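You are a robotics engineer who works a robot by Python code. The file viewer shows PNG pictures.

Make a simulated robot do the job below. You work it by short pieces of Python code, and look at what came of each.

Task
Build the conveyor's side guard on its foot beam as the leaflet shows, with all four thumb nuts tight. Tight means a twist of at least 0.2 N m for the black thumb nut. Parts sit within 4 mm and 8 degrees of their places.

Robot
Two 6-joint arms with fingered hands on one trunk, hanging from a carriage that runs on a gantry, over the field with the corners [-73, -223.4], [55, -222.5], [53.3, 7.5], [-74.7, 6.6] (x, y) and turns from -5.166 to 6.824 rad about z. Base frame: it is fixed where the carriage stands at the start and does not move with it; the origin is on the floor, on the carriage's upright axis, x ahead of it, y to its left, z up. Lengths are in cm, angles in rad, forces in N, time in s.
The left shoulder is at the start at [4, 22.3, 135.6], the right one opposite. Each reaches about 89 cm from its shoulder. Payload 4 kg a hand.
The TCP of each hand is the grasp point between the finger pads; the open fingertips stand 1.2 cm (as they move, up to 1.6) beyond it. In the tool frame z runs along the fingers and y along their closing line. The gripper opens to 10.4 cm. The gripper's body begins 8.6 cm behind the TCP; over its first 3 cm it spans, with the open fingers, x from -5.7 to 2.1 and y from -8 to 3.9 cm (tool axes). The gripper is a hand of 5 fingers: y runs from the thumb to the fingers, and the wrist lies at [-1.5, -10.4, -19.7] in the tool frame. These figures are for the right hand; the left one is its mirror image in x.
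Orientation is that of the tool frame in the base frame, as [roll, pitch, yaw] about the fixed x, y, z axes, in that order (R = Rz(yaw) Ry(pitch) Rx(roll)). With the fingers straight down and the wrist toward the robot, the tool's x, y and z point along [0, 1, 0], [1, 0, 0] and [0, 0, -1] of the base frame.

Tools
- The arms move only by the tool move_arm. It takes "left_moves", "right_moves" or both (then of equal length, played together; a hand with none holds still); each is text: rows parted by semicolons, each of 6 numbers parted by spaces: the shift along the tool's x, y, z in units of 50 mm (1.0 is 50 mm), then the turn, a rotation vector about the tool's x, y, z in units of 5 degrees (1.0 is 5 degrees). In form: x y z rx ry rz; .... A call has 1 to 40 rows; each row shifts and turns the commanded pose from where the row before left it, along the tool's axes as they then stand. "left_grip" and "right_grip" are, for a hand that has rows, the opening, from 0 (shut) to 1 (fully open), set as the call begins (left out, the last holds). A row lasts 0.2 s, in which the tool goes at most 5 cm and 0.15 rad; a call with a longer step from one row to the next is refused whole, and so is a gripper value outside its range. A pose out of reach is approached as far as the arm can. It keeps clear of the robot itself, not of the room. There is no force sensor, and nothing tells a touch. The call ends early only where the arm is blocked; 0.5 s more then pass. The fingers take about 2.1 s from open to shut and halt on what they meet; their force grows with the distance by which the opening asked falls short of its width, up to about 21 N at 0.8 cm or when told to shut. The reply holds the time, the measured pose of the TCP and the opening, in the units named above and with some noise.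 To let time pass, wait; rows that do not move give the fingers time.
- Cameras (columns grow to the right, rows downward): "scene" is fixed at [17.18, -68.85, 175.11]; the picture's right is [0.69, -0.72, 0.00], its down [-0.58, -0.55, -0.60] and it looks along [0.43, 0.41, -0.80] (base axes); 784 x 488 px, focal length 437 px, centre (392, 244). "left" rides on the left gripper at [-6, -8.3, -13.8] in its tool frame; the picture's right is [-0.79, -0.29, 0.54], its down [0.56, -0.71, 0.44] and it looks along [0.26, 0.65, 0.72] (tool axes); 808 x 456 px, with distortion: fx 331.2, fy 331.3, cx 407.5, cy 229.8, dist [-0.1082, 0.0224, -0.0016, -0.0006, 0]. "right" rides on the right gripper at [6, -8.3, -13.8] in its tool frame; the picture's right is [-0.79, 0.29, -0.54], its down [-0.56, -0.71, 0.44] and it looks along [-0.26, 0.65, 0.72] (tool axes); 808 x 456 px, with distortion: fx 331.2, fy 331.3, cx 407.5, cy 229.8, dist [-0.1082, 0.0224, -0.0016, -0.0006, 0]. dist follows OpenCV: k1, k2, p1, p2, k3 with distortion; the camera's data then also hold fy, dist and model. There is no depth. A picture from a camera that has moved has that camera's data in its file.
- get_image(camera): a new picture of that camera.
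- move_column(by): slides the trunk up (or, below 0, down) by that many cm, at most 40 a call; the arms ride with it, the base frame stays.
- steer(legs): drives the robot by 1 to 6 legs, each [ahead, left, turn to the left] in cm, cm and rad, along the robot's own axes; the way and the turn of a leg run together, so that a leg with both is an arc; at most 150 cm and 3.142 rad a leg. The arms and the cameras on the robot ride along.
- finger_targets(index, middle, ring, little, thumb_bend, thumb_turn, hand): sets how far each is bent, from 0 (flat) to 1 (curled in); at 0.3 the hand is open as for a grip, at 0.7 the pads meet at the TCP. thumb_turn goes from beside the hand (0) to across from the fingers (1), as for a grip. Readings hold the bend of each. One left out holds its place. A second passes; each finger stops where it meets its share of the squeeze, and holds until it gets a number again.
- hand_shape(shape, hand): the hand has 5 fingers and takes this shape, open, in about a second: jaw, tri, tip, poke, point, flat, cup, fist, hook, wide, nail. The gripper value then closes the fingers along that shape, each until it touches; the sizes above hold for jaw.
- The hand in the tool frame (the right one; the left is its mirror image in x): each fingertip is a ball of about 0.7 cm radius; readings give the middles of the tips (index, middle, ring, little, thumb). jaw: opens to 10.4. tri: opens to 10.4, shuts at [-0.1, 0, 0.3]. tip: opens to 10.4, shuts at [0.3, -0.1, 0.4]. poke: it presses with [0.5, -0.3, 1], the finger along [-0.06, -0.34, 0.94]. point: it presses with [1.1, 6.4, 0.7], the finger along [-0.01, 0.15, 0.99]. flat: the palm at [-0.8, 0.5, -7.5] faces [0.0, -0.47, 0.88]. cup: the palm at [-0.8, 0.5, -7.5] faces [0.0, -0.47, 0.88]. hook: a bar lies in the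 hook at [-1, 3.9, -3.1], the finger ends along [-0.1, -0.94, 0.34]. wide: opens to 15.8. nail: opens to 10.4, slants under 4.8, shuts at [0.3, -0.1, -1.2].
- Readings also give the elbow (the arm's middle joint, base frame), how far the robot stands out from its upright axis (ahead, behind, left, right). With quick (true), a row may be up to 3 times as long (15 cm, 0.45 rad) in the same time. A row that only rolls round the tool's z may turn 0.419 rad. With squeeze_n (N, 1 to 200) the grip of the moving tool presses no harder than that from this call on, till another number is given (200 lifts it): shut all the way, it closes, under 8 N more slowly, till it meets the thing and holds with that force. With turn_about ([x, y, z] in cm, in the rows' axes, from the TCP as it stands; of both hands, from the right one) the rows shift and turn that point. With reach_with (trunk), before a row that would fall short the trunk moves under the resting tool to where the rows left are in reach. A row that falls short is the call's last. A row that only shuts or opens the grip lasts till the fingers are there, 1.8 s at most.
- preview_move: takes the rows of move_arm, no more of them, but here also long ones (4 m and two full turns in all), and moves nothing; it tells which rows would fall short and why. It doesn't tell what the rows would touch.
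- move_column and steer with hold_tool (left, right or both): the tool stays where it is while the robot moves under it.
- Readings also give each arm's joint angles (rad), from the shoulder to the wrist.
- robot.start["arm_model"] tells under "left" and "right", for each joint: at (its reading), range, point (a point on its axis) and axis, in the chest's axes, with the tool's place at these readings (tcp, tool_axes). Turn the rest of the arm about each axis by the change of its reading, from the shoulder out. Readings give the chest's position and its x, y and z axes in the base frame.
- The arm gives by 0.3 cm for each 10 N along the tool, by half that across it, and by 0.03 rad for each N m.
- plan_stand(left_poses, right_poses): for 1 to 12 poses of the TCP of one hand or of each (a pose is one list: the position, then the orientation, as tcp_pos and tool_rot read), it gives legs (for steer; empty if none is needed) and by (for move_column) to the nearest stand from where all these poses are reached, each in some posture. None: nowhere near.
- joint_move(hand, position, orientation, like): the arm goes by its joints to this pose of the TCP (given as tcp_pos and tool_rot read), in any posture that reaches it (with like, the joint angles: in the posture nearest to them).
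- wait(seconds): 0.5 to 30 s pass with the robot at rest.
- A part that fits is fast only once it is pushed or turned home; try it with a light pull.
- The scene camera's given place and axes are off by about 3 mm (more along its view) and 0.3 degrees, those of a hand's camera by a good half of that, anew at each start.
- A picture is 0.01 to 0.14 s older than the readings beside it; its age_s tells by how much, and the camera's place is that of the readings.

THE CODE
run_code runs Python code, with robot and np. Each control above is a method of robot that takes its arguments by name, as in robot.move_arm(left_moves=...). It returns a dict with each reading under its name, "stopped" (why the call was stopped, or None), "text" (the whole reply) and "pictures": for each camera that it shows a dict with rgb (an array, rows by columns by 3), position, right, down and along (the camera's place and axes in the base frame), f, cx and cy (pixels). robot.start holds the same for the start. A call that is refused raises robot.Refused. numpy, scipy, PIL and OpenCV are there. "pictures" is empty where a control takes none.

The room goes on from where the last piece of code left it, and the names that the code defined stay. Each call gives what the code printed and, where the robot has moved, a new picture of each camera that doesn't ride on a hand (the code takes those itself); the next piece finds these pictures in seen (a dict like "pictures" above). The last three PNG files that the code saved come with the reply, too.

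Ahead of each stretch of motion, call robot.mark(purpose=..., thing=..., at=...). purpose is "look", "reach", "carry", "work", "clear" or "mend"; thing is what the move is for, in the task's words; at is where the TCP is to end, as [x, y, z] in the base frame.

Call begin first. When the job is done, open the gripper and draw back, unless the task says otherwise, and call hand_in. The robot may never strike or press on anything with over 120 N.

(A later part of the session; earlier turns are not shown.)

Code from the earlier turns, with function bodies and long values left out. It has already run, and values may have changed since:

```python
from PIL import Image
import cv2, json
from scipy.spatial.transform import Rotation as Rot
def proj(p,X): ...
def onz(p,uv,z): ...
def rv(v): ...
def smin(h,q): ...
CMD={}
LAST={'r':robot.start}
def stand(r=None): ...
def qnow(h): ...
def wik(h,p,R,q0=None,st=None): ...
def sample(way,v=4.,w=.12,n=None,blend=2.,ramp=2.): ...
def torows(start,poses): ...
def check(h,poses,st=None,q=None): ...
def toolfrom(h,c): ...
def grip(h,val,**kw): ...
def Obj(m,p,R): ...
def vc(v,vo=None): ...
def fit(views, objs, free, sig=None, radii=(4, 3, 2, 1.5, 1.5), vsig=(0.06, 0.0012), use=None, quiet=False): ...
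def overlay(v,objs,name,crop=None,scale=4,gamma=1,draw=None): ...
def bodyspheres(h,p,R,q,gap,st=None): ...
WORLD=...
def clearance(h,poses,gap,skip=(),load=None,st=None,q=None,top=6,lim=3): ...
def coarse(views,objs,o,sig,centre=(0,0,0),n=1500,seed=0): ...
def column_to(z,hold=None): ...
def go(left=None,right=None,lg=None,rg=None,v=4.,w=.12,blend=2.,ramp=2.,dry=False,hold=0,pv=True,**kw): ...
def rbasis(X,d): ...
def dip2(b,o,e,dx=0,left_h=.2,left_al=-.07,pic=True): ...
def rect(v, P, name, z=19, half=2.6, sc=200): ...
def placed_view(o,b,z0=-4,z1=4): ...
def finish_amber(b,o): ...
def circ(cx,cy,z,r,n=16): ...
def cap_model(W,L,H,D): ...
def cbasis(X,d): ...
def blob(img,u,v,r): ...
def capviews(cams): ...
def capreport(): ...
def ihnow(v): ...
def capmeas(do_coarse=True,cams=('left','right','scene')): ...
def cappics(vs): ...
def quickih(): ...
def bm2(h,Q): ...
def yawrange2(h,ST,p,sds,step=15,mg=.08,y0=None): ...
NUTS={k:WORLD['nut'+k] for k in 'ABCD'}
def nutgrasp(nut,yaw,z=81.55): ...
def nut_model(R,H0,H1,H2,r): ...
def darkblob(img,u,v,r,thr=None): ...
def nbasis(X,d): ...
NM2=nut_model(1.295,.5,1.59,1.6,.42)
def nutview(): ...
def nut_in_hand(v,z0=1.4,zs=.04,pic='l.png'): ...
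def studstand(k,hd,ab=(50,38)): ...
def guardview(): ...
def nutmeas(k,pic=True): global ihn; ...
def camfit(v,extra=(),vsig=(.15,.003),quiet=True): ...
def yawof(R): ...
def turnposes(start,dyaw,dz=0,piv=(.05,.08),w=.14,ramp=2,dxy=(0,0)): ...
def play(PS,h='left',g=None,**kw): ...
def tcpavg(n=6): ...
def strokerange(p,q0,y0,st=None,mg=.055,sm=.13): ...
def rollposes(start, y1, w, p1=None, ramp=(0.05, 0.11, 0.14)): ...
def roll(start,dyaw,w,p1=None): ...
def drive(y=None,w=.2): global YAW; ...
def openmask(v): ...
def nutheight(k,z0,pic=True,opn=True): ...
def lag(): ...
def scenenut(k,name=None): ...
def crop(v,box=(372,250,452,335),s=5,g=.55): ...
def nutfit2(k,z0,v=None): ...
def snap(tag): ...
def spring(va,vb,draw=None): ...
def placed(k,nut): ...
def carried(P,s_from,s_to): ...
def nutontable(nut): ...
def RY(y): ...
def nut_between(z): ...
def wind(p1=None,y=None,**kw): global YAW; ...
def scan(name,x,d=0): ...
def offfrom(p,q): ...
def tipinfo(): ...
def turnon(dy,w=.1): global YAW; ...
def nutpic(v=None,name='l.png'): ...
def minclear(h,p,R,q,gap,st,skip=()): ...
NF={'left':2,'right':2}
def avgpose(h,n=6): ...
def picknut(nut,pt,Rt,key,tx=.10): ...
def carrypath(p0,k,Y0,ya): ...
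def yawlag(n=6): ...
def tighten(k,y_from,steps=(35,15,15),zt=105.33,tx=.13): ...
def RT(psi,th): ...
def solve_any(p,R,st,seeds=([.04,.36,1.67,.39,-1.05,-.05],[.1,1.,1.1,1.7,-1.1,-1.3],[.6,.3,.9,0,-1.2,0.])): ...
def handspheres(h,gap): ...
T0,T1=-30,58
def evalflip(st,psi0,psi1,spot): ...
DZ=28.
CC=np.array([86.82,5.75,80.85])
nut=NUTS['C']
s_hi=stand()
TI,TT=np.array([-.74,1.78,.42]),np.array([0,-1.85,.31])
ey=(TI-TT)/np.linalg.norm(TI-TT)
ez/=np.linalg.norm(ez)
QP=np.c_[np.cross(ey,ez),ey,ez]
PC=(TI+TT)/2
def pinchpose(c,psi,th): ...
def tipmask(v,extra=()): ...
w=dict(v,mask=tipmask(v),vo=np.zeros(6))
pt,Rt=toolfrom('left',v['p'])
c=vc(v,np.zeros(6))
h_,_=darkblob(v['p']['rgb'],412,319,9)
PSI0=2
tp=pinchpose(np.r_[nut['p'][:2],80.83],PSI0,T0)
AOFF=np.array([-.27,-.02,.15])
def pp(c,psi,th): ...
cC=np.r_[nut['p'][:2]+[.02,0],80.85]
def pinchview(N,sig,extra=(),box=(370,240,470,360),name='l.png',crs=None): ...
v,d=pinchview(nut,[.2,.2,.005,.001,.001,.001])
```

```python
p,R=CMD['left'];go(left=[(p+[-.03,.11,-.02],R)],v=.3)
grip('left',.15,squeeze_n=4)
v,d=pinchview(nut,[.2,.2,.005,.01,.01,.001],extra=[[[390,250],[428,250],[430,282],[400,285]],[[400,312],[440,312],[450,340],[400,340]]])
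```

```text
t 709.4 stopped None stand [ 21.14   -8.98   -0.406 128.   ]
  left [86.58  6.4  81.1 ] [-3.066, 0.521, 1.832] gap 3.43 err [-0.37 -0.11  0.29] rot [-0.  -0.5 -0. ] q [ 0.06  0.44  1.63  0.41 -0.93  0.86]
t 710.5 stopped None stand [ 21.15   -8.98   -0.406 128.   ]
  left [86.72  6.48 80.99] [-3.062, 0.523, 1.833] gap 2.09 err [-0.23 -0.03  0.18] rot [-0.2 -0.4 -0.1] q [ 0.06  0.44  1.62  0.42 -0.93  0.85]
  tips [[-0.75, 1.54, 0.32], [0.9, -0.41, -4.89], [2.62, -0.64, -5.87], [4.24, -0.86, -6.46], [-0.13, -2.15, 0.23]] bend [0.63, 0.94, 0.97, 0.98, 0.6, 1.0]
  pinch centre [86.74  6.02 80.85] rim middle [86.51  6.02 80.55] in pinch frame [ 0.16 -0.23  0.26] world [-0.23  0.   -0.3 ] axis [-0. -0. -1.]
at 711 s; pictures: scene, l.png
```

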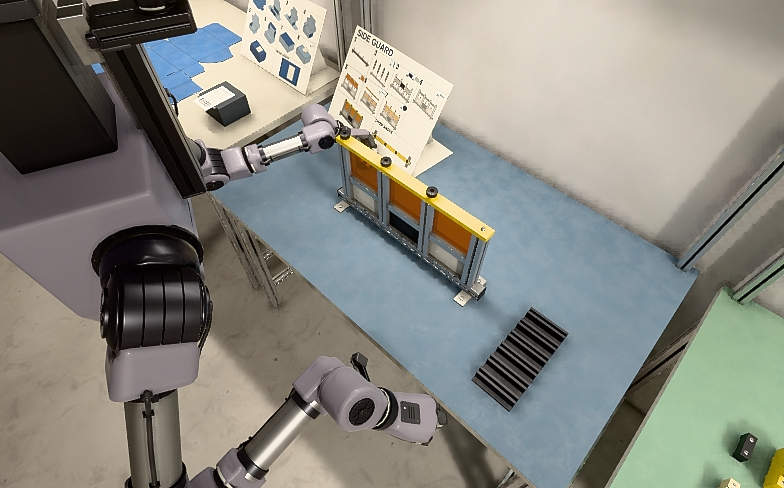

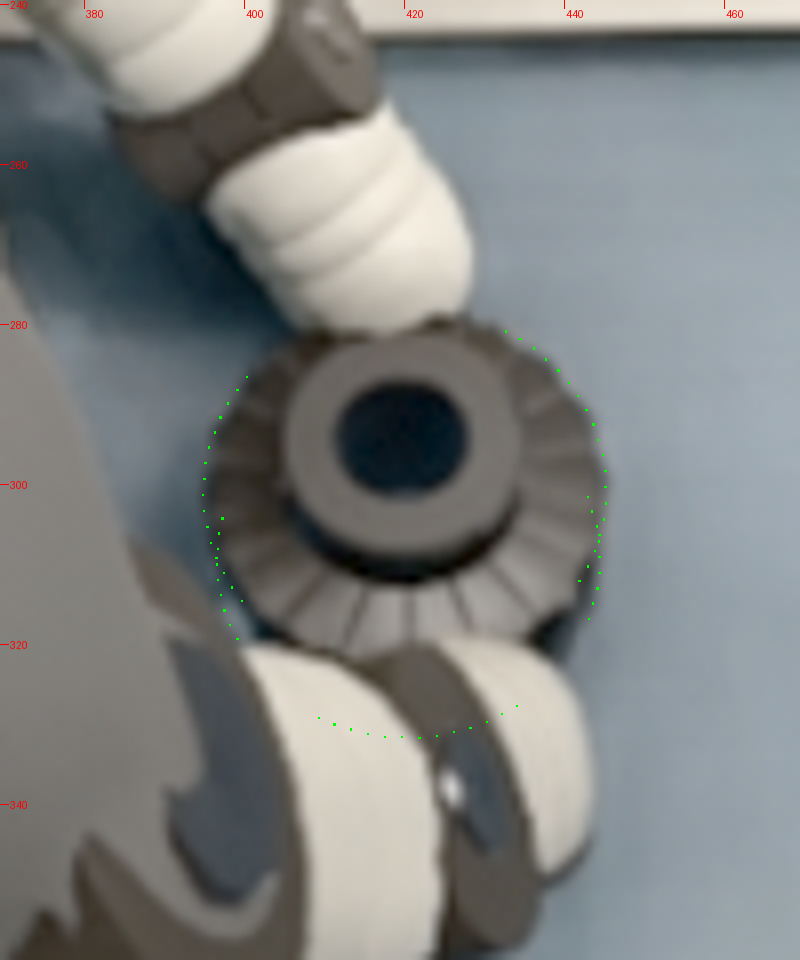

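```python
pt,Rt=toolfrom('left',v['p']);ihC=(Rt.T@(nut['p']-pt),Rt.T@nut['R']);WORLD.pop('nutC',None)
SPOT=np.array([81.5,19.]);PSI1=-46;T1=55
c0=np.r_[cC[0]-.03,cC[1]+.11,82.]
def flippath(c0,c1,psi0,psi1,t0,t1,n=6,pw=2):
    return [pp(c0*(1-t)+c1*t,psi0*(1-t)+psi1*t,t0+(t1-t0)*t**pw) for t in np.linspace(0,1,n+1)[1:]]
lift=pp(c0,PSI0,T0);path=flippath(c0,np.r_[SPOT,82.],PSI0,PSI1,T0,T1,pw=1.6)
PS=sample([lift]+path,1.6,.1,None,1.,2.);print(check('left',PS));q=clearance('left',PS,2.2,lim=4,top=8,load=(ihC,NM2))
back=[pp(np.r_[SPOT,81.3],PSI1,th) for th in np.linspace(T1,T0,15)];print(check('left',back,q=q));clearance('left',back,3.3,lim=4,top=8,q=q)
clearance('left',[pp(np.r_[SPOT,81.05],PSI1,T1)],3.3,lim=4,top=8,q=q)
go(left=[lift],v=.5)
def heldview(ih,extra,sig=[.1,.1,.1,.1,.1,.001],name='l.png'):
    v=guardview();pt,Rt=toolfrom('left',v['p']);N=Obj(NM2,pt+Rt@ih[0],Rt@ih[1]);w=dict(v,mask=tipmask(v,extra),vo=np.zeros(6))
    overlay(w,[N],name,(370,240,470,360),8,gamma=.6);return v,N
EXC=[[[390,250],[428,250],[430,282],[400,285]],[[400,318],[440,318],[450,340],[400,340]]]
v,N=heldview(ihC,EXC);print(LAST['r']['left_fingertips'])
```

```text
(True, 'n 20 margin 0.71 smin 0.16 dq 0.17 q [-0.32  0.44  1.65 -0.84 -0.48  0.4 ]', array([-0.315,  0.436,  1.646, -0.845, -0.483,  0.4  ]))
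  clearance: [('table', 'load', 0.3, 12), ('table', 'tip', 1.1, 16), ('leaflet', 'tip', 1.5, 0), ('table', 'finger', 1.9, 0), ('table', 'cam', 2.2, 19), ('leaflet', 'finger', 2.4, 0), ('table', 'wristblock', 2.6, 19), ('leaflet', 'load', 2.6, 0)]
(True, 'n 15 margin 0.69 smin 0.16 dq 0.29 q [ 0.15  0.87  1.24  1.55 -1.2  -0.42]', array([ 0.15 ,  0.866,  1.241,  1.552, -1.198, -0.422]))
  clearance: [('table', 'tip', 0.3, 0), ('table', 'finger', 1.2, 14), ('table', 'cam', 1.5, 0), ('table', 'wristblock', 1.9, 0), ('table', 'forearm', 2.3, 0), ('table', 'thumb', 2.3, 0)]
  clearance: [('table', 'tip', 0.1, 0), ('table', 'cam', 1.2, 0), ('table', 'wristblock', 1.6, 0), ('table', 'forearm', 2.0, 0), ('table', 'thumb', 2.0, 0), ('table', 'finger', 2.3, 0)]
t 711.8 stopped None stand [ 21.14   -8.97   -0.406 128.   ]
  left [86.75  6.44 82.15] [-3.066, 0.523, 1.833] gap 1.83 err [-0.2  -0.07  0.17] rot [-0.1 -0.6  0. ] q [ 0.06  0.45  1.66  0.42 -0.96  0.87]
[[-0.71, 1.5, 0.48], [0.95, -0.33, -5.48], [2.65, -0.55, -6.12], [4.2, -0.87, -6.73], [0.06, -1.92, 0.36]]
at 712 s; pictures: scene, l.png
```

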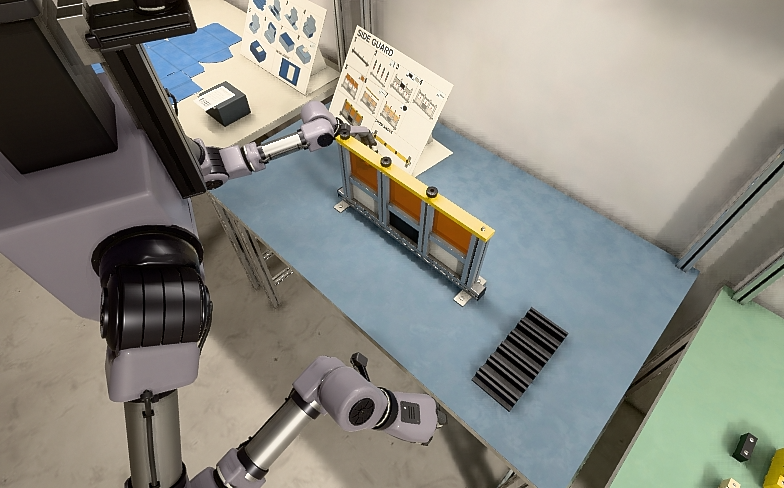

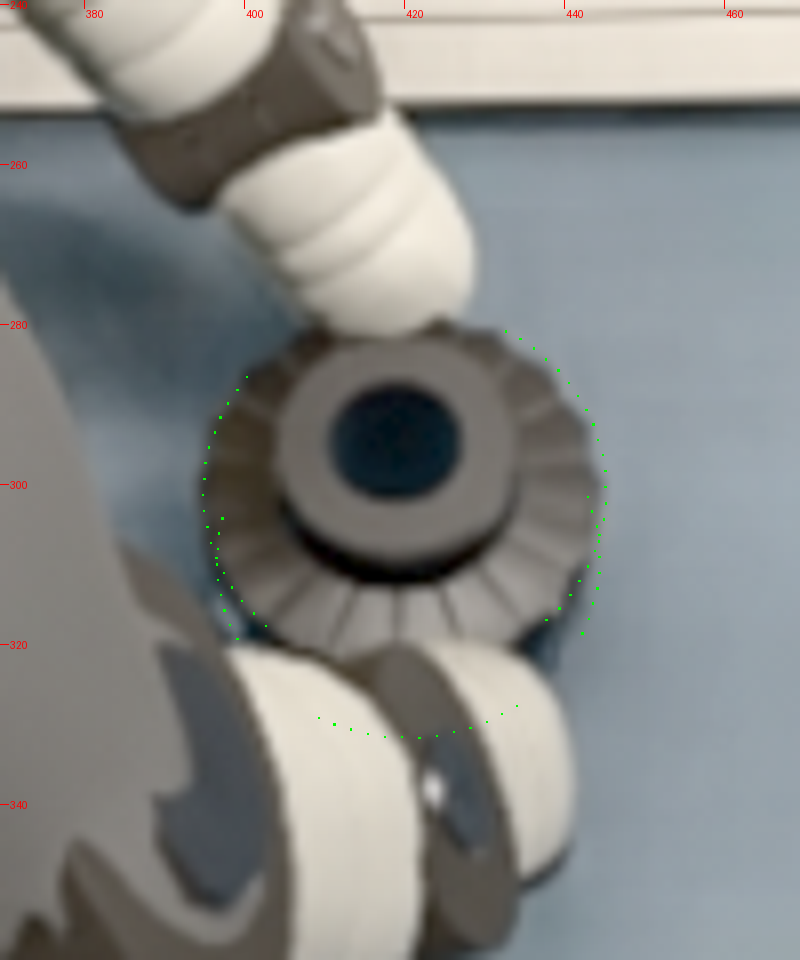

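```python
q0=qnow('left');st=stand();tb=WORLD['table']
for psi1,spot in((-46,(81.5,19)),(-35,(82,20)),(-25,(82.5,23)),(-56,(81,18)),(-66,(80,17))):
  for t1 in(54,):
    q=q0;sp=np.array(spot,float)
    for P in flippath(c0,np.r_[sp,81.1],PSI0,psi1,T0,t1,n=8,pw=1.6): q,ok=wik('left',*P,q,st)
    S,nm=bodyspheres('left',*P,q,3.3,st);nm=np.array(nm);d=S[:,2]-S[:,3]-80
    print(psi1,t1,ok,q.round(2),round(smin('left',q),2),{k:round(d[nm==k].min(),1) for k in('wristblock','forearm','elbow','cam')},minclear('left',*P,q,3.3,st,skip=('table',)))
```

```text
-46 54 True [-0.31  0.43  1.62 -0.84 -0.47  0.41] 0.16 {'wristblock': np.float64(2.0), 'forearm': np.float64(2.4), 'elbow': np.float64(6.0), 'cam': np.float64(1.6)} (7.4, 'leaflet', 'tip')
-35 54 True [-0.23  0.36  1.59 -0.88 -0.64  0.42] 0.23 {'wristblock': np.float64(2.0), 'forearm': np.float64(2.4), 'elbow': np.float64(5.0), 'cam': np.float64(1.6)} (6.7, 'leaflet', 'tip')
-25 54 True [-0.17  0.36  1.53 -0.89 -0.79  0.49] 0.29 {'wristblock': np.float64(1.9), 'forearm': np.float64(2.3), 'elbow': np.float64(4.9), 'cam': np.float64(1.6)} (6.3, 'leaflet', 'tip')
-56 54 True [-0.37  0.51  1.62 -0.86 -0.29  0.45] 0.08 {'wristblock': np.float64(2.0), 'forearm': np.float64(2.4), 'elbow': np.float64(7.2), 'cam': np.float64(1.6)} (8.1, 'leaflet', 'tip')
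-66 54 True [-0.43  0.7   1.57 -1.45 -0.12  1.18] 0.04 {'wristblock': np.float64(3.0), 'forearm': np.float64(3.4), 'elbow': np.float64(10.5), 'cam': np.float64(1.6)} (8.3, 'beam', 'finger')
at 712 s; pictures: none, as the robot has not moved
```

```python
SPOT=np.array([82.,20.]);PSI1=-35;T1=54
path=flippath(c0,np.r_[SPOT,82.1],PSI0,PSI1,T0,T1,pw=1.6)
robot.mark(purpose='mend',thing='fallen black thumb nut: turn it onto its rim',at=[float(x) for x in pp(np.r_[SPOT,81.3],PSI1,T1)[0]])
PS=go(left=path,v=1.6,w=.1,blend=1.,dry=True)
if 'every row is in reach' in robot.preview_move(left_moves=torows(CMD['left'],PS['left']))['text']:
    go(left=path,v=1.6,w=.1,blend=1.)
    v,N=heldview(ihC,EXC);print(LAST['r']['left_fingertips'],N['p'].round(2),N['R'][:,2].round(2))
    Image.fromarray(v['p']['rgb']).save('a.png')
```

```text
left n 19 margin 0.75 smin 0.24 dq 0.14 q [-0.23  0.36  1.62 -0.84 -0.67  0.38]
  preview: every row is in reach
left fingertips at the last pose, as now bent (base frame): [[83.2, 19.1, 82.1], [79.0, 17.2, 86.5], [78.8, 17.8, 88.2], [78.5, 18.5, 89.7], [80.3, 21.1, 82.2]]
t 715.9 stopped None stand [ 21.14   -8.98   -0.406 128.   ]
  left [81.63 19.87 82.57] [2.844, -0.909, 1.297] gap 1.86 err [-0.55 -0.12  0.11] rot [-0.1 -0.1  0.2] q [-0.24  0.36  1.64 -0.85 -0.67  0.38]
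[[-0.71, 1.5, 0.48], [0.95, -0.33, -5.48], [2.65, -0.55, -6.12], [4.2, -0.87, -6.73], [0.02, -2.01, 0.23]] [81.13 19.42 82.16] [ 0.56  0.82 -0.1 ]
at 716 s; pictures: scene, l.png, a.png
```

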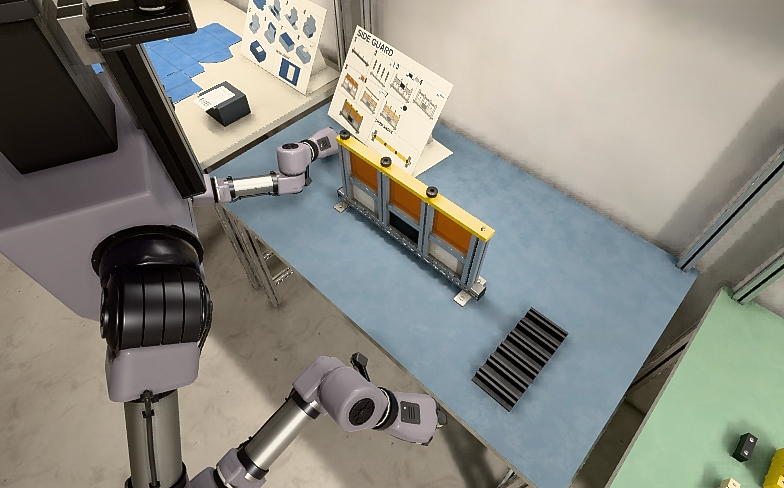

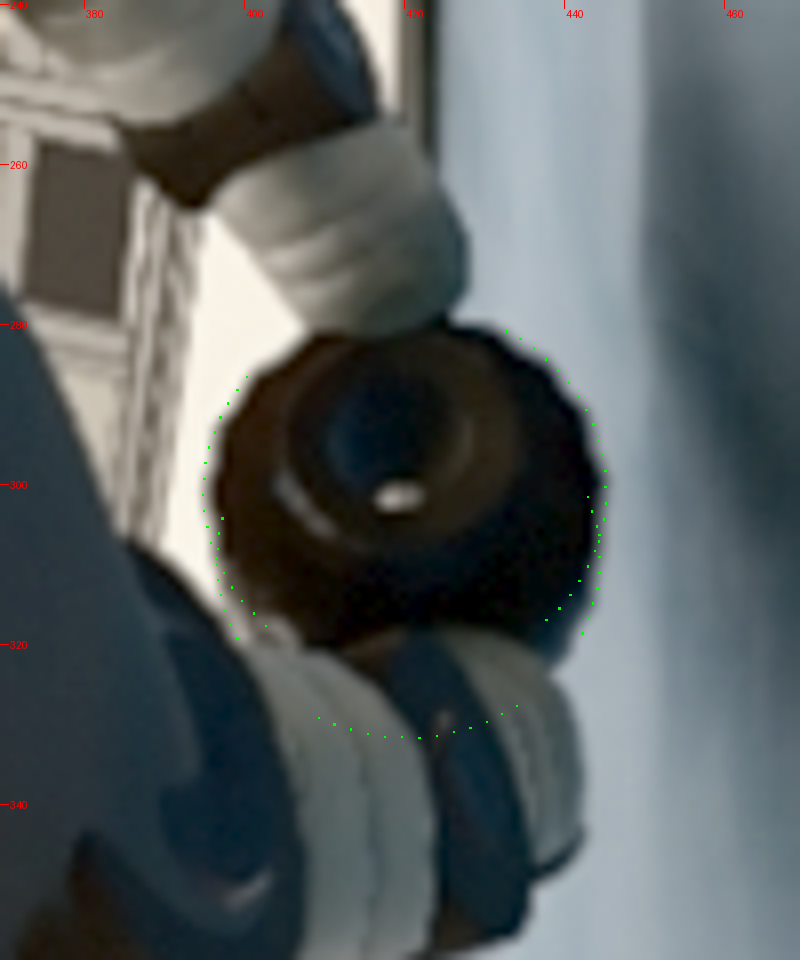

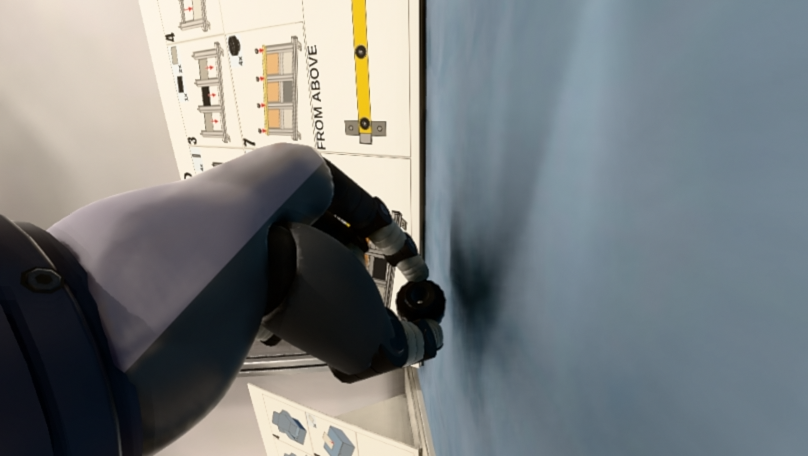

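```python
p,R=CMD['left'];go(left=[(p+[0,0,-.72],R)],v=.35)
v,N=heldview(ihC,EXC,name='a.png');print(N['p'].round(2))
grip('left',.34)
nut['p']=N['p'].copy();a_=N['R'][:,2].copy();a_[2]=0;a_/=np.linalg.norm(a_);nut['R']=Rot.align_vectors([a_],[N['R'][:,2]])[0].as_matrix()@N['R'];nut['p'][2]=81.3
v,d=pinchview(nut,[.1,.1,.1,.02,.02,.02])
```

```text
t 717.0 stopped None stand [ 21.14   -8.98   -0.406 128.   ]
  left [81.75 19.99 81.85] [2.844, -0.909, 1.297] gap 1.86 err [-0.43  0.    0.11] rot [-0.1 -0.1  0.2] q [-0.24  0.35  1.61 -0.88 -0.66  0.41]
[81.28 19.5  81.45]
t 718.5 stopped None stand [ 21.14   -8.97   -0.406 128.   ]
  left [81.75 19.98 81.86] [2.844, -0.909, 1.297] gap 3.75 err [-0.43 -0.01  0.12] rot [-0.1 -0.1  0.2] q [-0.24  0.35  1.61 -0.87 -0.66  0.41]
  tips [[-0.78, 2.37, 0.42], [0.95, -0.38, -4.73], [2.51, -0.69, -5.66], [4.22, -1.01, -6.21], [-0.01, -2.57, 0.33]] bend [0.57, 0.93, 0.95, 0.96, 0.56, 1.0]
  pinch centre [81.89 19.98 81.37] rim middle [81.85 20.42 81.34] in pinch frame [ 0.18 -0.29  0.29] world [-0.04  0.44 -0.03] axis [ 0.57  0.82 -0.  ]
at 719 s; pictures: scene, a.png, l.png
```

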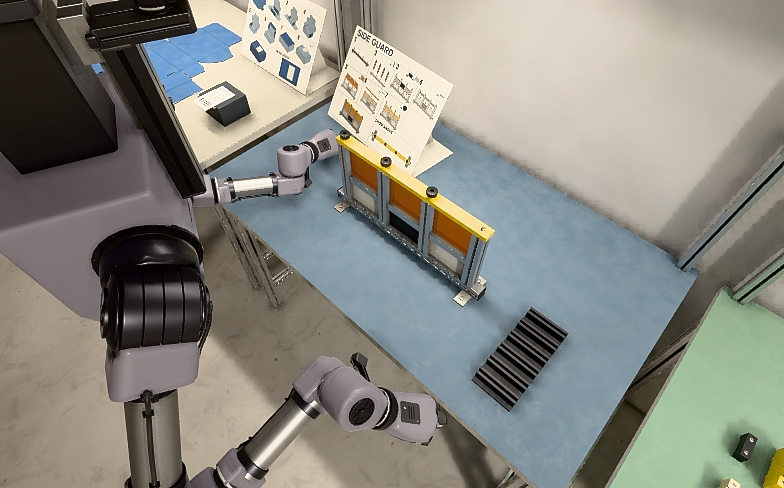

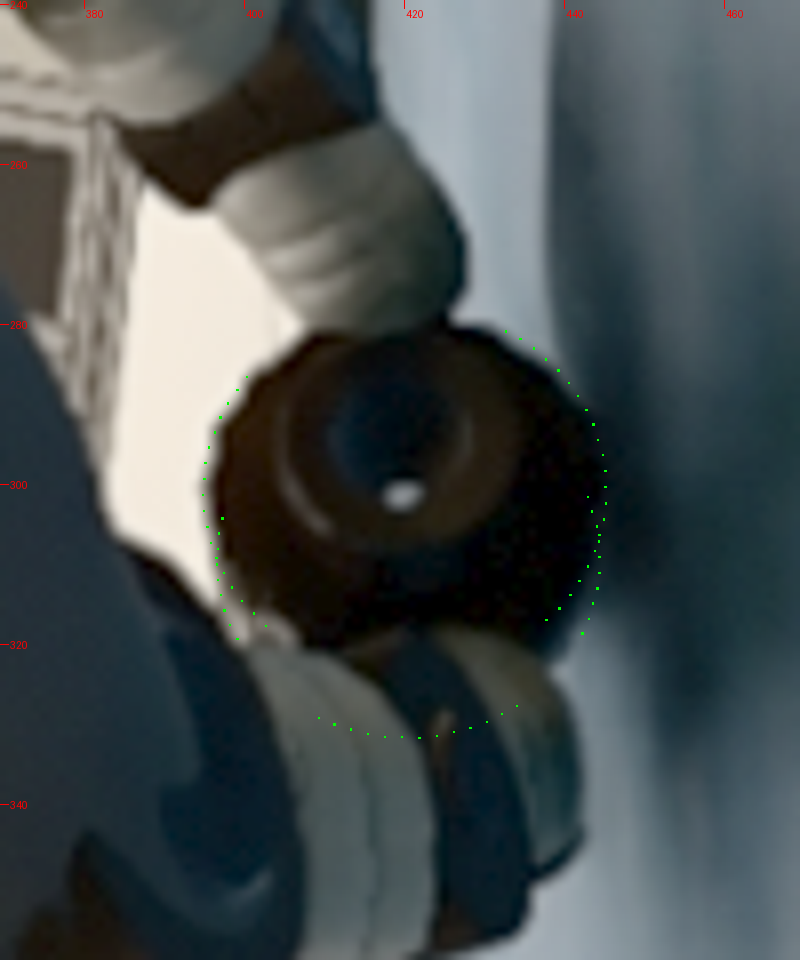

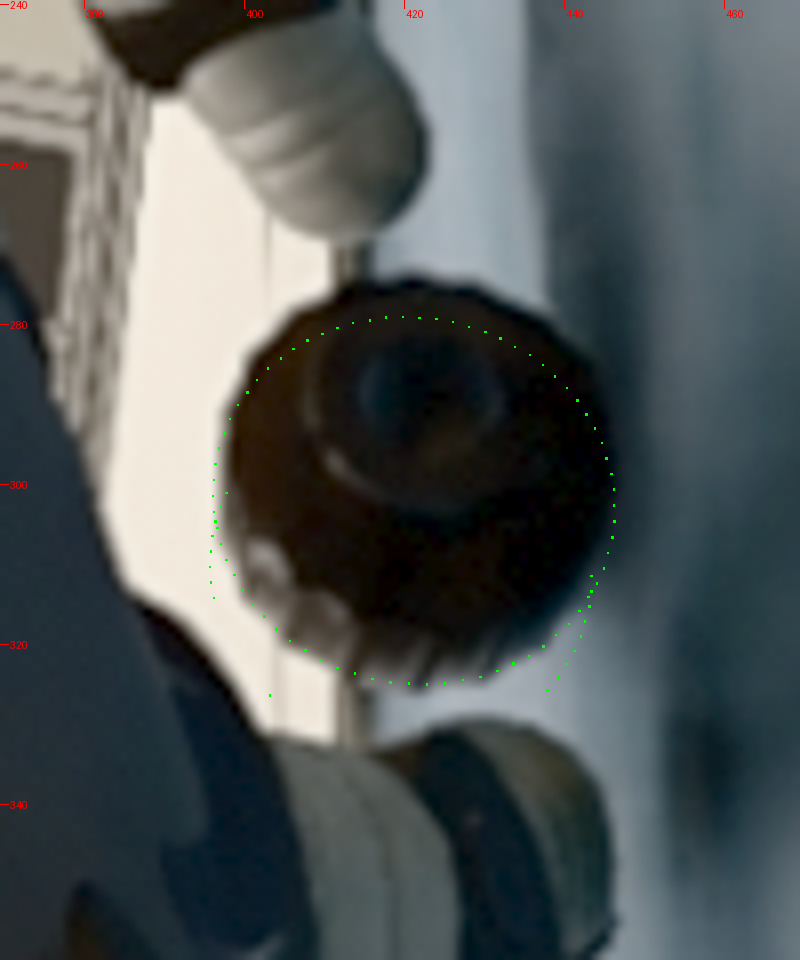

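```python
v,d=pinchview(nut,[.08,.08,.05,.02,.02,.02],crs=[.15,.15,.05,1e-3,1e-3,.03],name='a.png')
T0=-32
cN=N['p']+N['R']@[0,0,1.05];ax_=np.array([np.cos(np.radians(PSI1)),np.sin(np.radians(PSI1)),0]);mid=nut['p']+nut['R']@[0,0,1.05]
cN=cN+ax_*((mid-cN)@ax_)*.5;cN[2]=81.3;print(cN)
cur=CMD['left'][0]+CMD['left'][1]@PC;AO2=np.array([-.38,0,.13]);AOFF=AO2
path=[pp((cur+AO2)*(1-t)+cN*t,PSI1,T1+(T0-T1)*t) for t in np.linspace(0,1,10)[1:]]
PS=go(left=path,v=1.5,w=.1,blend=.5,dry=True)
print(max(np.linalg.norm(p+R@PC+AO2-cN) for p,R in PS['left']));clearance('left',PS['left'],3.5,lim=3)
```

```text
coarse [-0.08 -0.24  0.01] [-0.1 -0.  -3.6]
  pinch centre [81.89 19.98 81.37] rim middle [81.81 20.12 81.32] in pinch frame [ 0.   -0.14  0.09] world [-0.08  0.14 -0.05] axis [ 0.63  0.78 -0.01]
[81.909 20.334 81.3  ]
left n 18 margin 0.72 smin 0.24 dq 0.18 q [ 0.05  0.92  1.29  1.6  -1.03 -0.26]
  preview: every row is in reach
left fingertips at the last pose, as now bent (base frame): [[84.1, 18.9, 81.3], [83.5, 23.8, 85.0], [83.9, 25.6, 84.9], [84.3, 27.2, 84.6], [79.8, 21.6, 81.4]]
0.3149746060956847
  clearance: [('table', 'tip', 0.4, 0), ('table', 'finger', 1.0, 17), ('table', 'cam', 2.2, 0), ('table', 'thumb', 2.5, 0), ('table', 'wristblock', 2.7, 0)]
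at 719 s; pictures: scene, a.png
```

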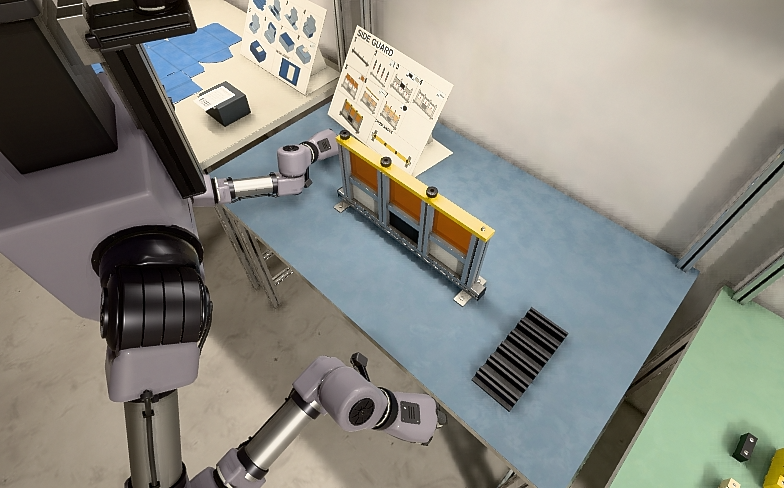

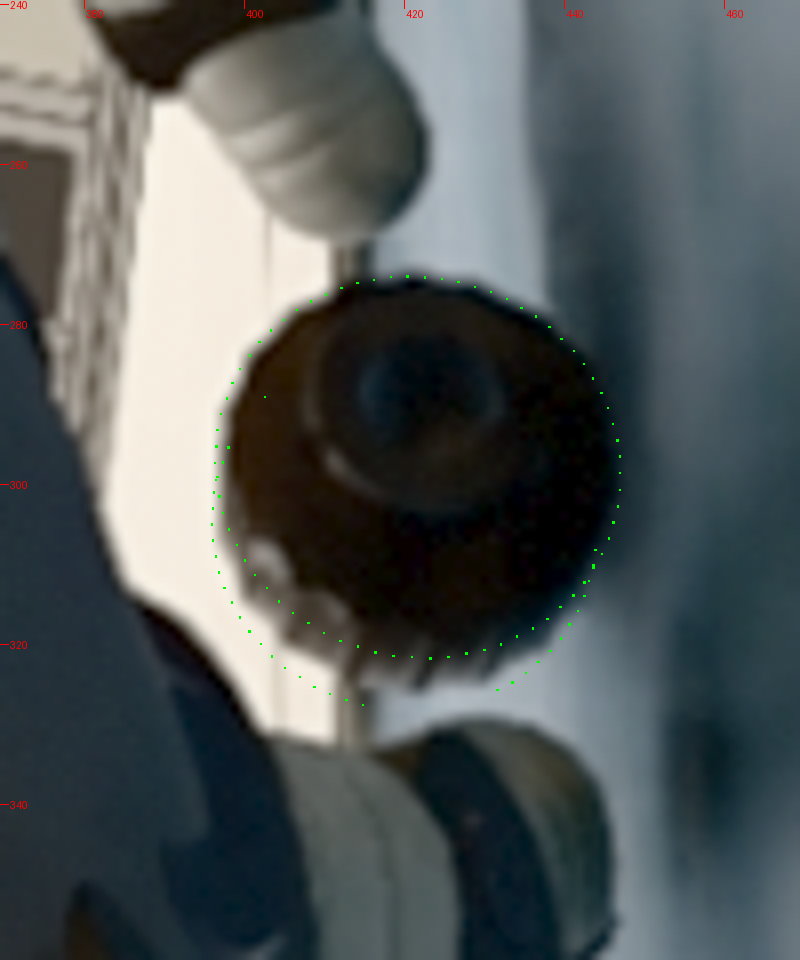

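```python
an_=np.array([-ax_[1],ax_[0],0]);cN=np.array([81.89,19.98,81.3])+.27*an_-.03*ax_
path=[pp((cur+AO2)*(1-t)+cN*t,PSI1,T1+(T0-T1)*t) for t in np.linspace(0,1,10)[1:]]
robot.mark(purpose='mend',thing='fallen black thumb nut: new pinch for the second quarter-turn',at=[float(x) for x in path[-1][0]])
go(left=path,v=1.5,w=.1,blend=.5,lg=.37)
nut['p']=cN-nut['R']@[0,0,1.05]
v,d=pinchview(nut,[.08,.08,.01,.005,.005,.05],crs=[.2,.2,.001,1e-3,1e-3,.06]);print(d@ax_,d@an_,LAST['r']['left_fingertips'])
```

```text
t 722.4 stopped None stand [ 21.14   -8.97   -0.406 128.   ]
  left [82.11 20.61 81.4 ] [-3.056, 0.552, 1.197] gap 3.84 err [-0.54 -0.05  0.12] rot [-0.2 -0.4  0.3] q [ 0.03  0.93  1.32  1.61 -1.01 -0.25]
  coarse [-0.28  0.09  0.  ] [-0.   0.1  4.8]
  pinch centre [81.91 20.07 81.31] rim middle [81.63 20.4  81.3 ] in pinch frame [ 0.1  -0.41 -0.05] world [-0.28  0.33 -0.01] axis [ 0.56  0.83 -0.01]
-0.4149055375367419 0.10829393836121586 [[-0.82, 2.54, 0.46], [1.01, -0.39, -4.72], [2.66, -0.74, -5.45], [4.22, -1.01, -6.21], [0.0, -2.7, 0.31]]
at 722 s; pictures: scene, l.png
```

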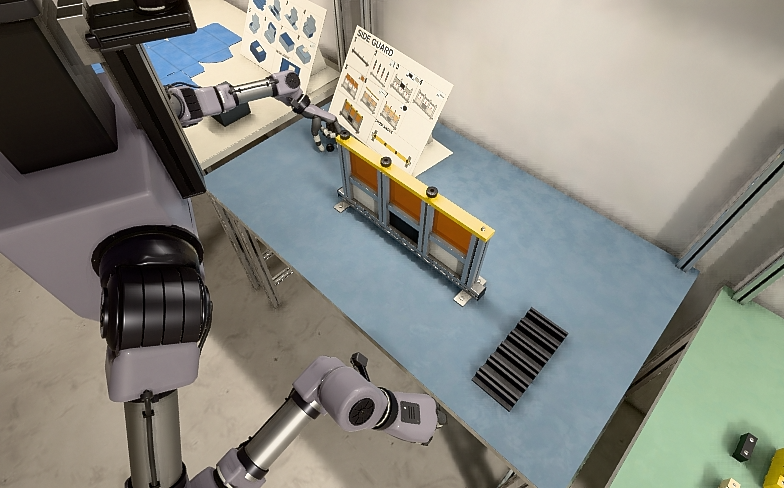

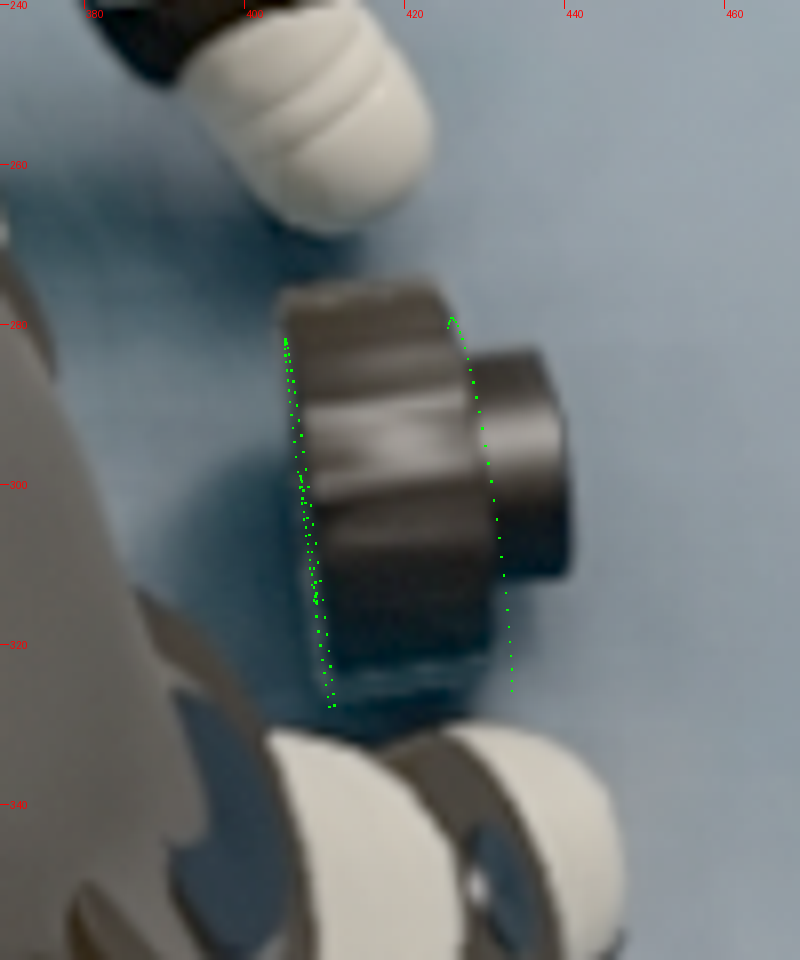

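```python
p,R=CMD['left'];go(left=[(p+.1*an_-.05*ax_,R)],v=.3)
grip('left',.15,squeeze_n=4)
v=guardview();pt,Rt=toolfrom('left',v['p']);t_=np.array(LAST['r']['left_fingertips']);pc_=pt+Rt@((t_[0]+t_[4])/2)
nut['p']=np.r_[pc_[:2],81.3]-nut['R']@[0,0,1.05]
v,d=pinchview(nut,[.08,.08,.01,.005,.005,.05],extra=EXC);print(d@ax_,d@an_)
pt,Rt=toolfrom('left',v['p']);ihC=(Rt.T@(nut['p']-pt),Rt.T@nut['R'])
```

```text
t 722.8 stopped None stand [ 21.14   -8.97   -0.406 128.   ]
  left [82.33 20.75 81.53] [-3.055, 0.55, 1.198] gap 3.84 err [-0.34 -0.02  0.25] rot [-0.1 -0.4  0.3] q [ 0.03  0.93  1.32  1.61 -1.01 -0.25]
t 724.1 stopped None stand [ 21.15   -8.97   -0.406 128.01 ]
  left [82.36 20.77 81.48] [-3.055, 0.55, 1.198] gap 2.37 err [-0.31 -0.    0.2 ] rot [-0.1 -0.4  0.3] q [ 0.03  0.93  1.31  1.61 -1.01 -0.25]
  tips [[-0.67, 1.62, 0.39], [1.02, -0.42, -5.27], [2.62, -0.69, -6.03], [4.22, -1.02, -6.51], [-0.11, -1.92, 0.25]] bend [0.62, 0.96, 0.98, 0.99, 0.62, 1.0]
  pinch centre [82.04 20.34 81.35] rim middle [81.98 20.33 81.3 ] in pinch frame [-0.01 -0.05  0.07] world [-0.06 -0.01 -0.05] axis [ 0.61  0.79 -0.01]
-0.04739779647800496 -0.044263913281025725
at 724 s; pictures: scene, l.png
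```

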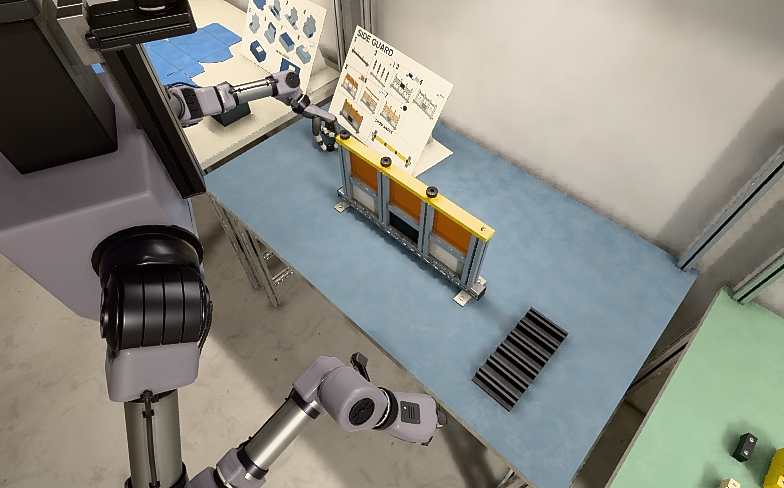

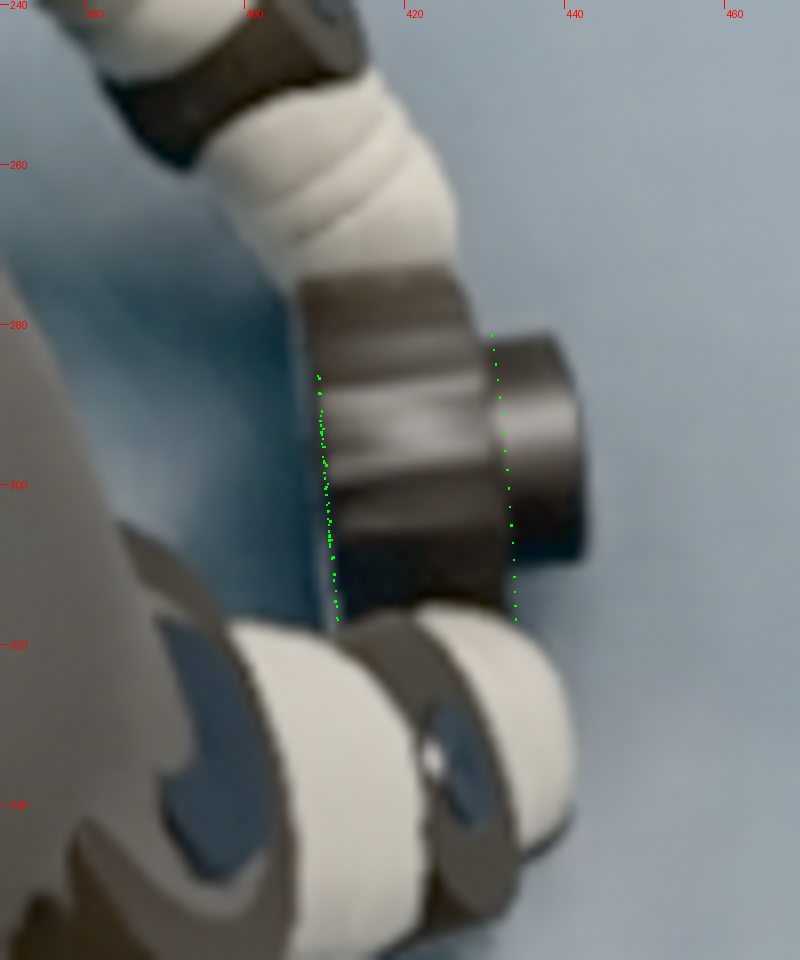

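```python
cur=CMD['left'][0]+CMD['left'][1]@PC+AOFF
path=[pp(np.r_[cur[:2],81.85],PSI1,T0)]+[pp(np.r_[cur[:2],81.9-.25*max(0,t*3-2)],PSI1,T0+(T1-T0)*t) for t in np.linspace(0,1,10)[1:]]
robot.mark(purpose='mend',thing='fallen black thumb nut: turn it hub down',at=[float(x) for x in pp(np.r_[cur[:2],81.1],PSI1,T1)[0]])
PS=go(left=path,v=.6,w=.1,blend=.2,dry=True);clearance('left',PS['left'],2.2,lim=3,load=(ihC,NM2))
go(left=path,v=.6,w=.1,blend=.2)
v,N=heldview(ihC,EXC);print(LAST['r']['left_fingertips'],N['p'].round(2),N['R'][:,2].round(2))
```

```text
left n 18 margin 0.70 smin 0.24 dq 0.19 q [-0.23  0.37  1.6  -0.85 -0.65  0.41]
  preview: every row is in reach
left fingertips at the last pose, as now bent (base frame): [[83.6, 19.2, 81.7], [79.2, 17.6, 86.0], [78.9, 18.2, 87.6], [78.7, 19.0, 89.1], [80.5, 21.3, 81.7]]
  clearance: [('table', 'load', -0.0, 0), ('table', 'tip', 0.6, 0), ('table', 'finger', 1.2, 0), ('table', 'cam', 2.1, 17), ('table', 'wristblock', 2.6, 17), ('table', 'thumb', 2.8, 17)]
t 728.2 stopped None stand [ 21.15   -8.97   -0.406 128.   ]
  left [81.88 20.25 82.25] [2.834, -0.912, 1.304] gap 2.34 err [-0.45 -0.04  0.22] rot [ 0.  -0.5  0.2] q [-0.24  0.37  1.61 -0.87 -0.66  0.42]
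[[-0.67, 1.62, 0.39], [0.95, -0.44, -5.47], [2.69, -0.59, -6.17], [4.24, -0.88, -6.78], [0.03, -1.81, 0.33]] [81.81 20.26 80.55] [0.08 0.04 1.  ]
at 728 s; pictures: scene, l.png
```

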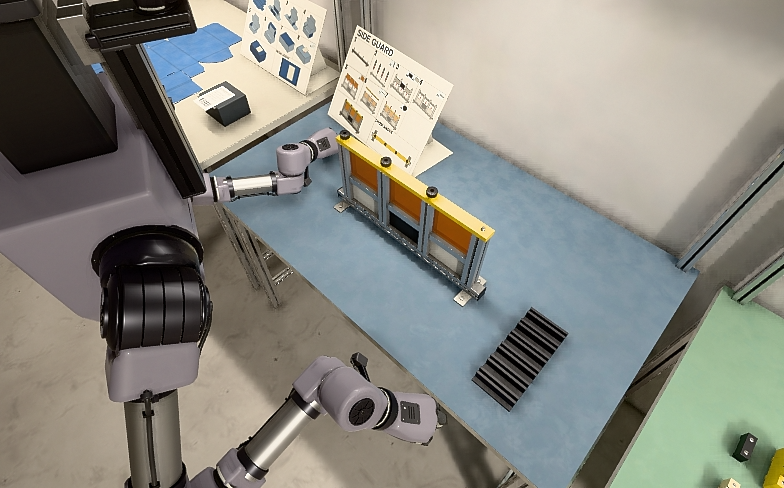

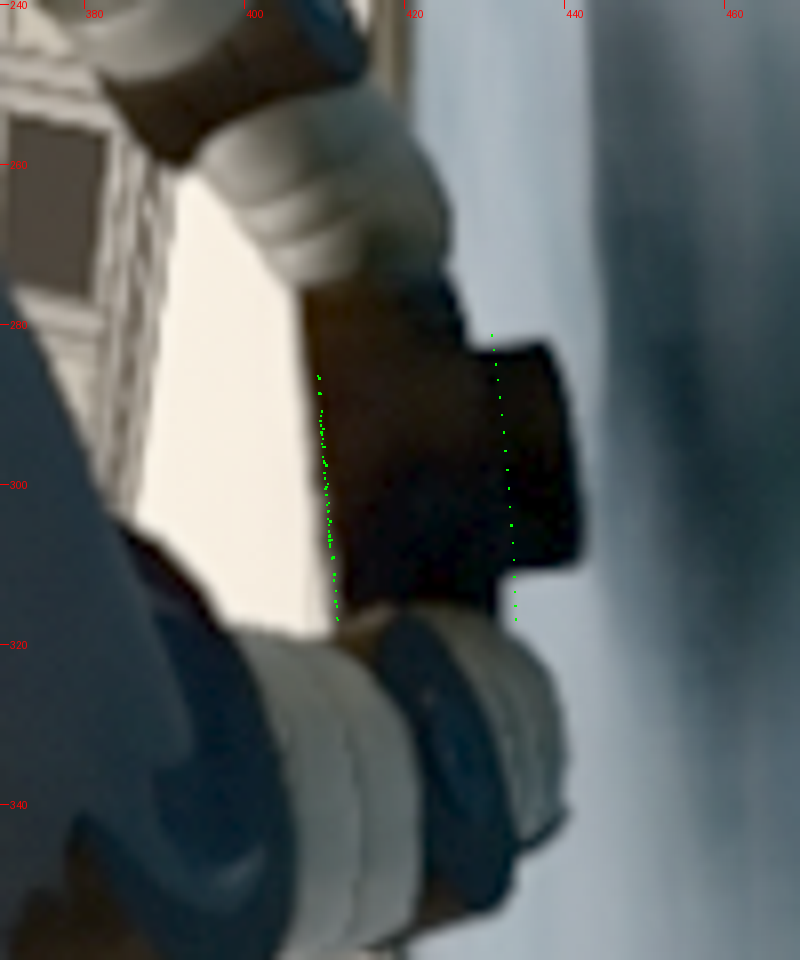

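```python
p,R=CMD['left'];go(left=[(p+[0,0,-.55],R)],v=.3)
grip('left',.37)
nut['p']=np.r_[N['p'][:2],80.];nut['R']=np.eye(3)
v=guardview();overlay(dict(v,mask=tipmask(v)),[nut],'a.png',(370,240,470,360),8,gamma=.6)
WORLD['nutC']=nut
YC=-24;gp,Rp=nutgrasp(nut,YC,81.45);hv=(gp+[0,0,2.9]-AOFF,Rp)
cur=CMD['left'][0]+CMD['left'][1]@PC+AOFF
path=[pp(cur+[0,0,1.3],PSI1,45),pp(cur+[0,0,2.4],PSI1,22),hv]
PS=go(left=path,v=1.5,w=.12,blend=.5,dry=True);clearance('left',PS['left'],3.85,lim=3)
```

```text
t 729.1 stopped None stand [ 21.14   -8.97   -0.406 128.   ]
  left [81.89 20.29 81.6 ] [2.835, -0.911, 1.301] gap 2.34 err [-0.44 -0.    0.12] rot [-0.  -0.4  0.1] q [-0.24  0.36  1.59 -0.89 -0.64  0.44]
t 730.5 stopped None stand [ 21.14   -8.97   -0.406 128.   ]
  left [81.88 20.3  81.6 ] [2.838, -0.911, 1.299] gap 3.87 err [-0.45  0.01  0.12] rot [ 0.  -0.3  0.1] q [-0.24  0.36  1.59 -0.89 -0.64  0.44]
  tips [[-0.84, 2.5, 0.37], [1.08, -0.37, -4.78], [2.67, -0.82, -5.61], [4.23, -1.07, -6.22], [-0.06, -2.66, 0.26]] bend [0.56, 0.93, 0.96, 0.96, 0.56, 1.0]
left n 10 margin 0.66 smin 0.24 dq 0.22 q [-0.23  0.94  1.81  0.76 -0.85  0.24]
  preview: every row is in reach
left fingertips at the last pose, as now bent (base frame): [[83.7, 18.4, 84.0], [81.8, 21.2, 89.2], [82.1, 22.8, 90.0], [82.5, 24.3, 90.6], [79.3, 21.2, 84.1]]
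  clearance: [('nutC', 'tip', 0.2, 0), ('table', 'tip', 0.4, 0), ('nutC', 'finger', 1.8, 0), ('table', 'cam', 2.3, 0), ('table', 'thumb', 2.5, 0), ('table', 'finger', 2.8, 0)]
at 731 s; pictures: scene, a.png
```

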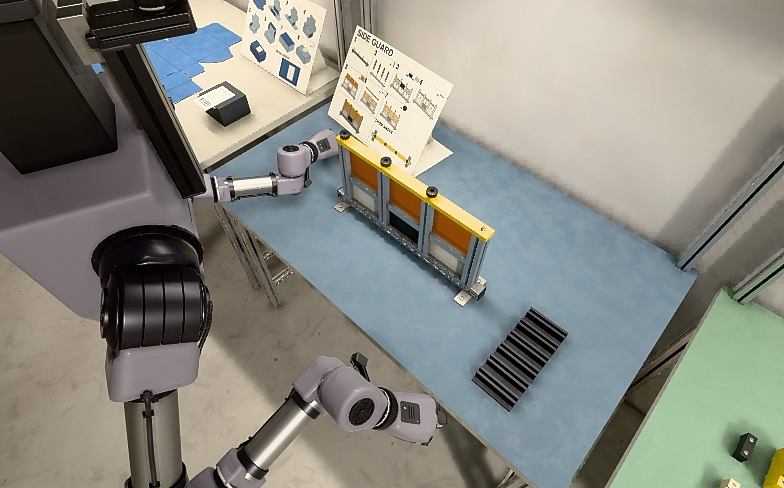

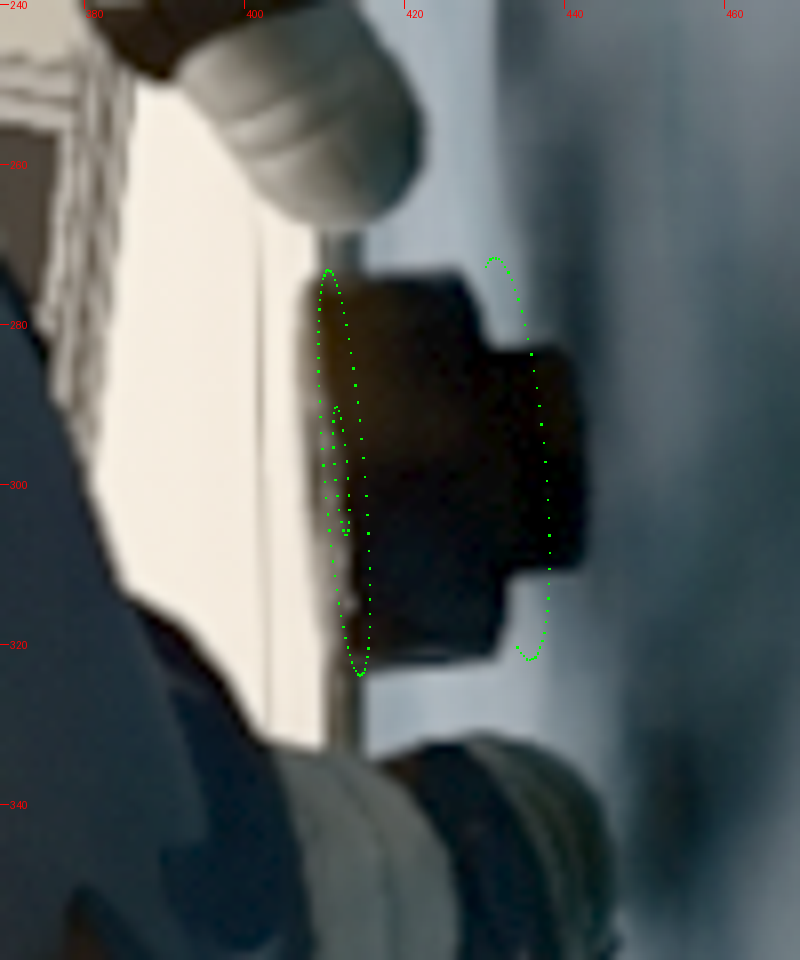

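```python
robot.mark(purpose='reach',thing='fourth black thumb nut',at=[float(x) for x in gp])
go(left=path,v=1.5,w=.12,blend=.5)
r=robot.hand_shape(shape='tri',hand='left');LAST['r']=r;NF['left']=2
grip('left',.37)
pt,Rt=nutontable(nut)
```

```text
t 732.9 stopped None stand [ 21.14   -8.98   -0.406 128.   ]
  left [81.76 20.   84.37] [3.136, -0.007, 1.159] gap 3.89 err [-0.3  -0.18  0.15] rot [ 0.2 -0.5  0.4] q [-0.25  0.94  1.83  0.73 -0.85  0.27]
t 736.2 stopped None stand [ 21.14   -8.97   -0.406 128.   ]
  left [81.76 20.01 84.36] [3.136, -0.009, 1.159] gap 3.84 err [-0.3  -0.17  0.14] rot [ 0.3 -0.5  0.4] q [-0.25  0.94  1.83  0.73 -0.85  0.27]
  tips [[-0.81, 2.63, 0.31], [0.98, 2.74, 0.38], [2.67, -0.79, -5.47], [4.23, -1.07, -6.22], [0.03, -2.77, 0.26]] bend [0.55, 0.55, 0.95, 0.96, 0.55, 1.0]
  coarse [0.34 0.11 0.  ] [-0. -0. -0.]
  nut [82.14 20.39 80.  ] in tool [0.47 0.25 4.3 ] tcp [81.69 20.03 84.29] cmd [82.06 20.18 84.22]
at 736 s; pictures: scene, l.png
```

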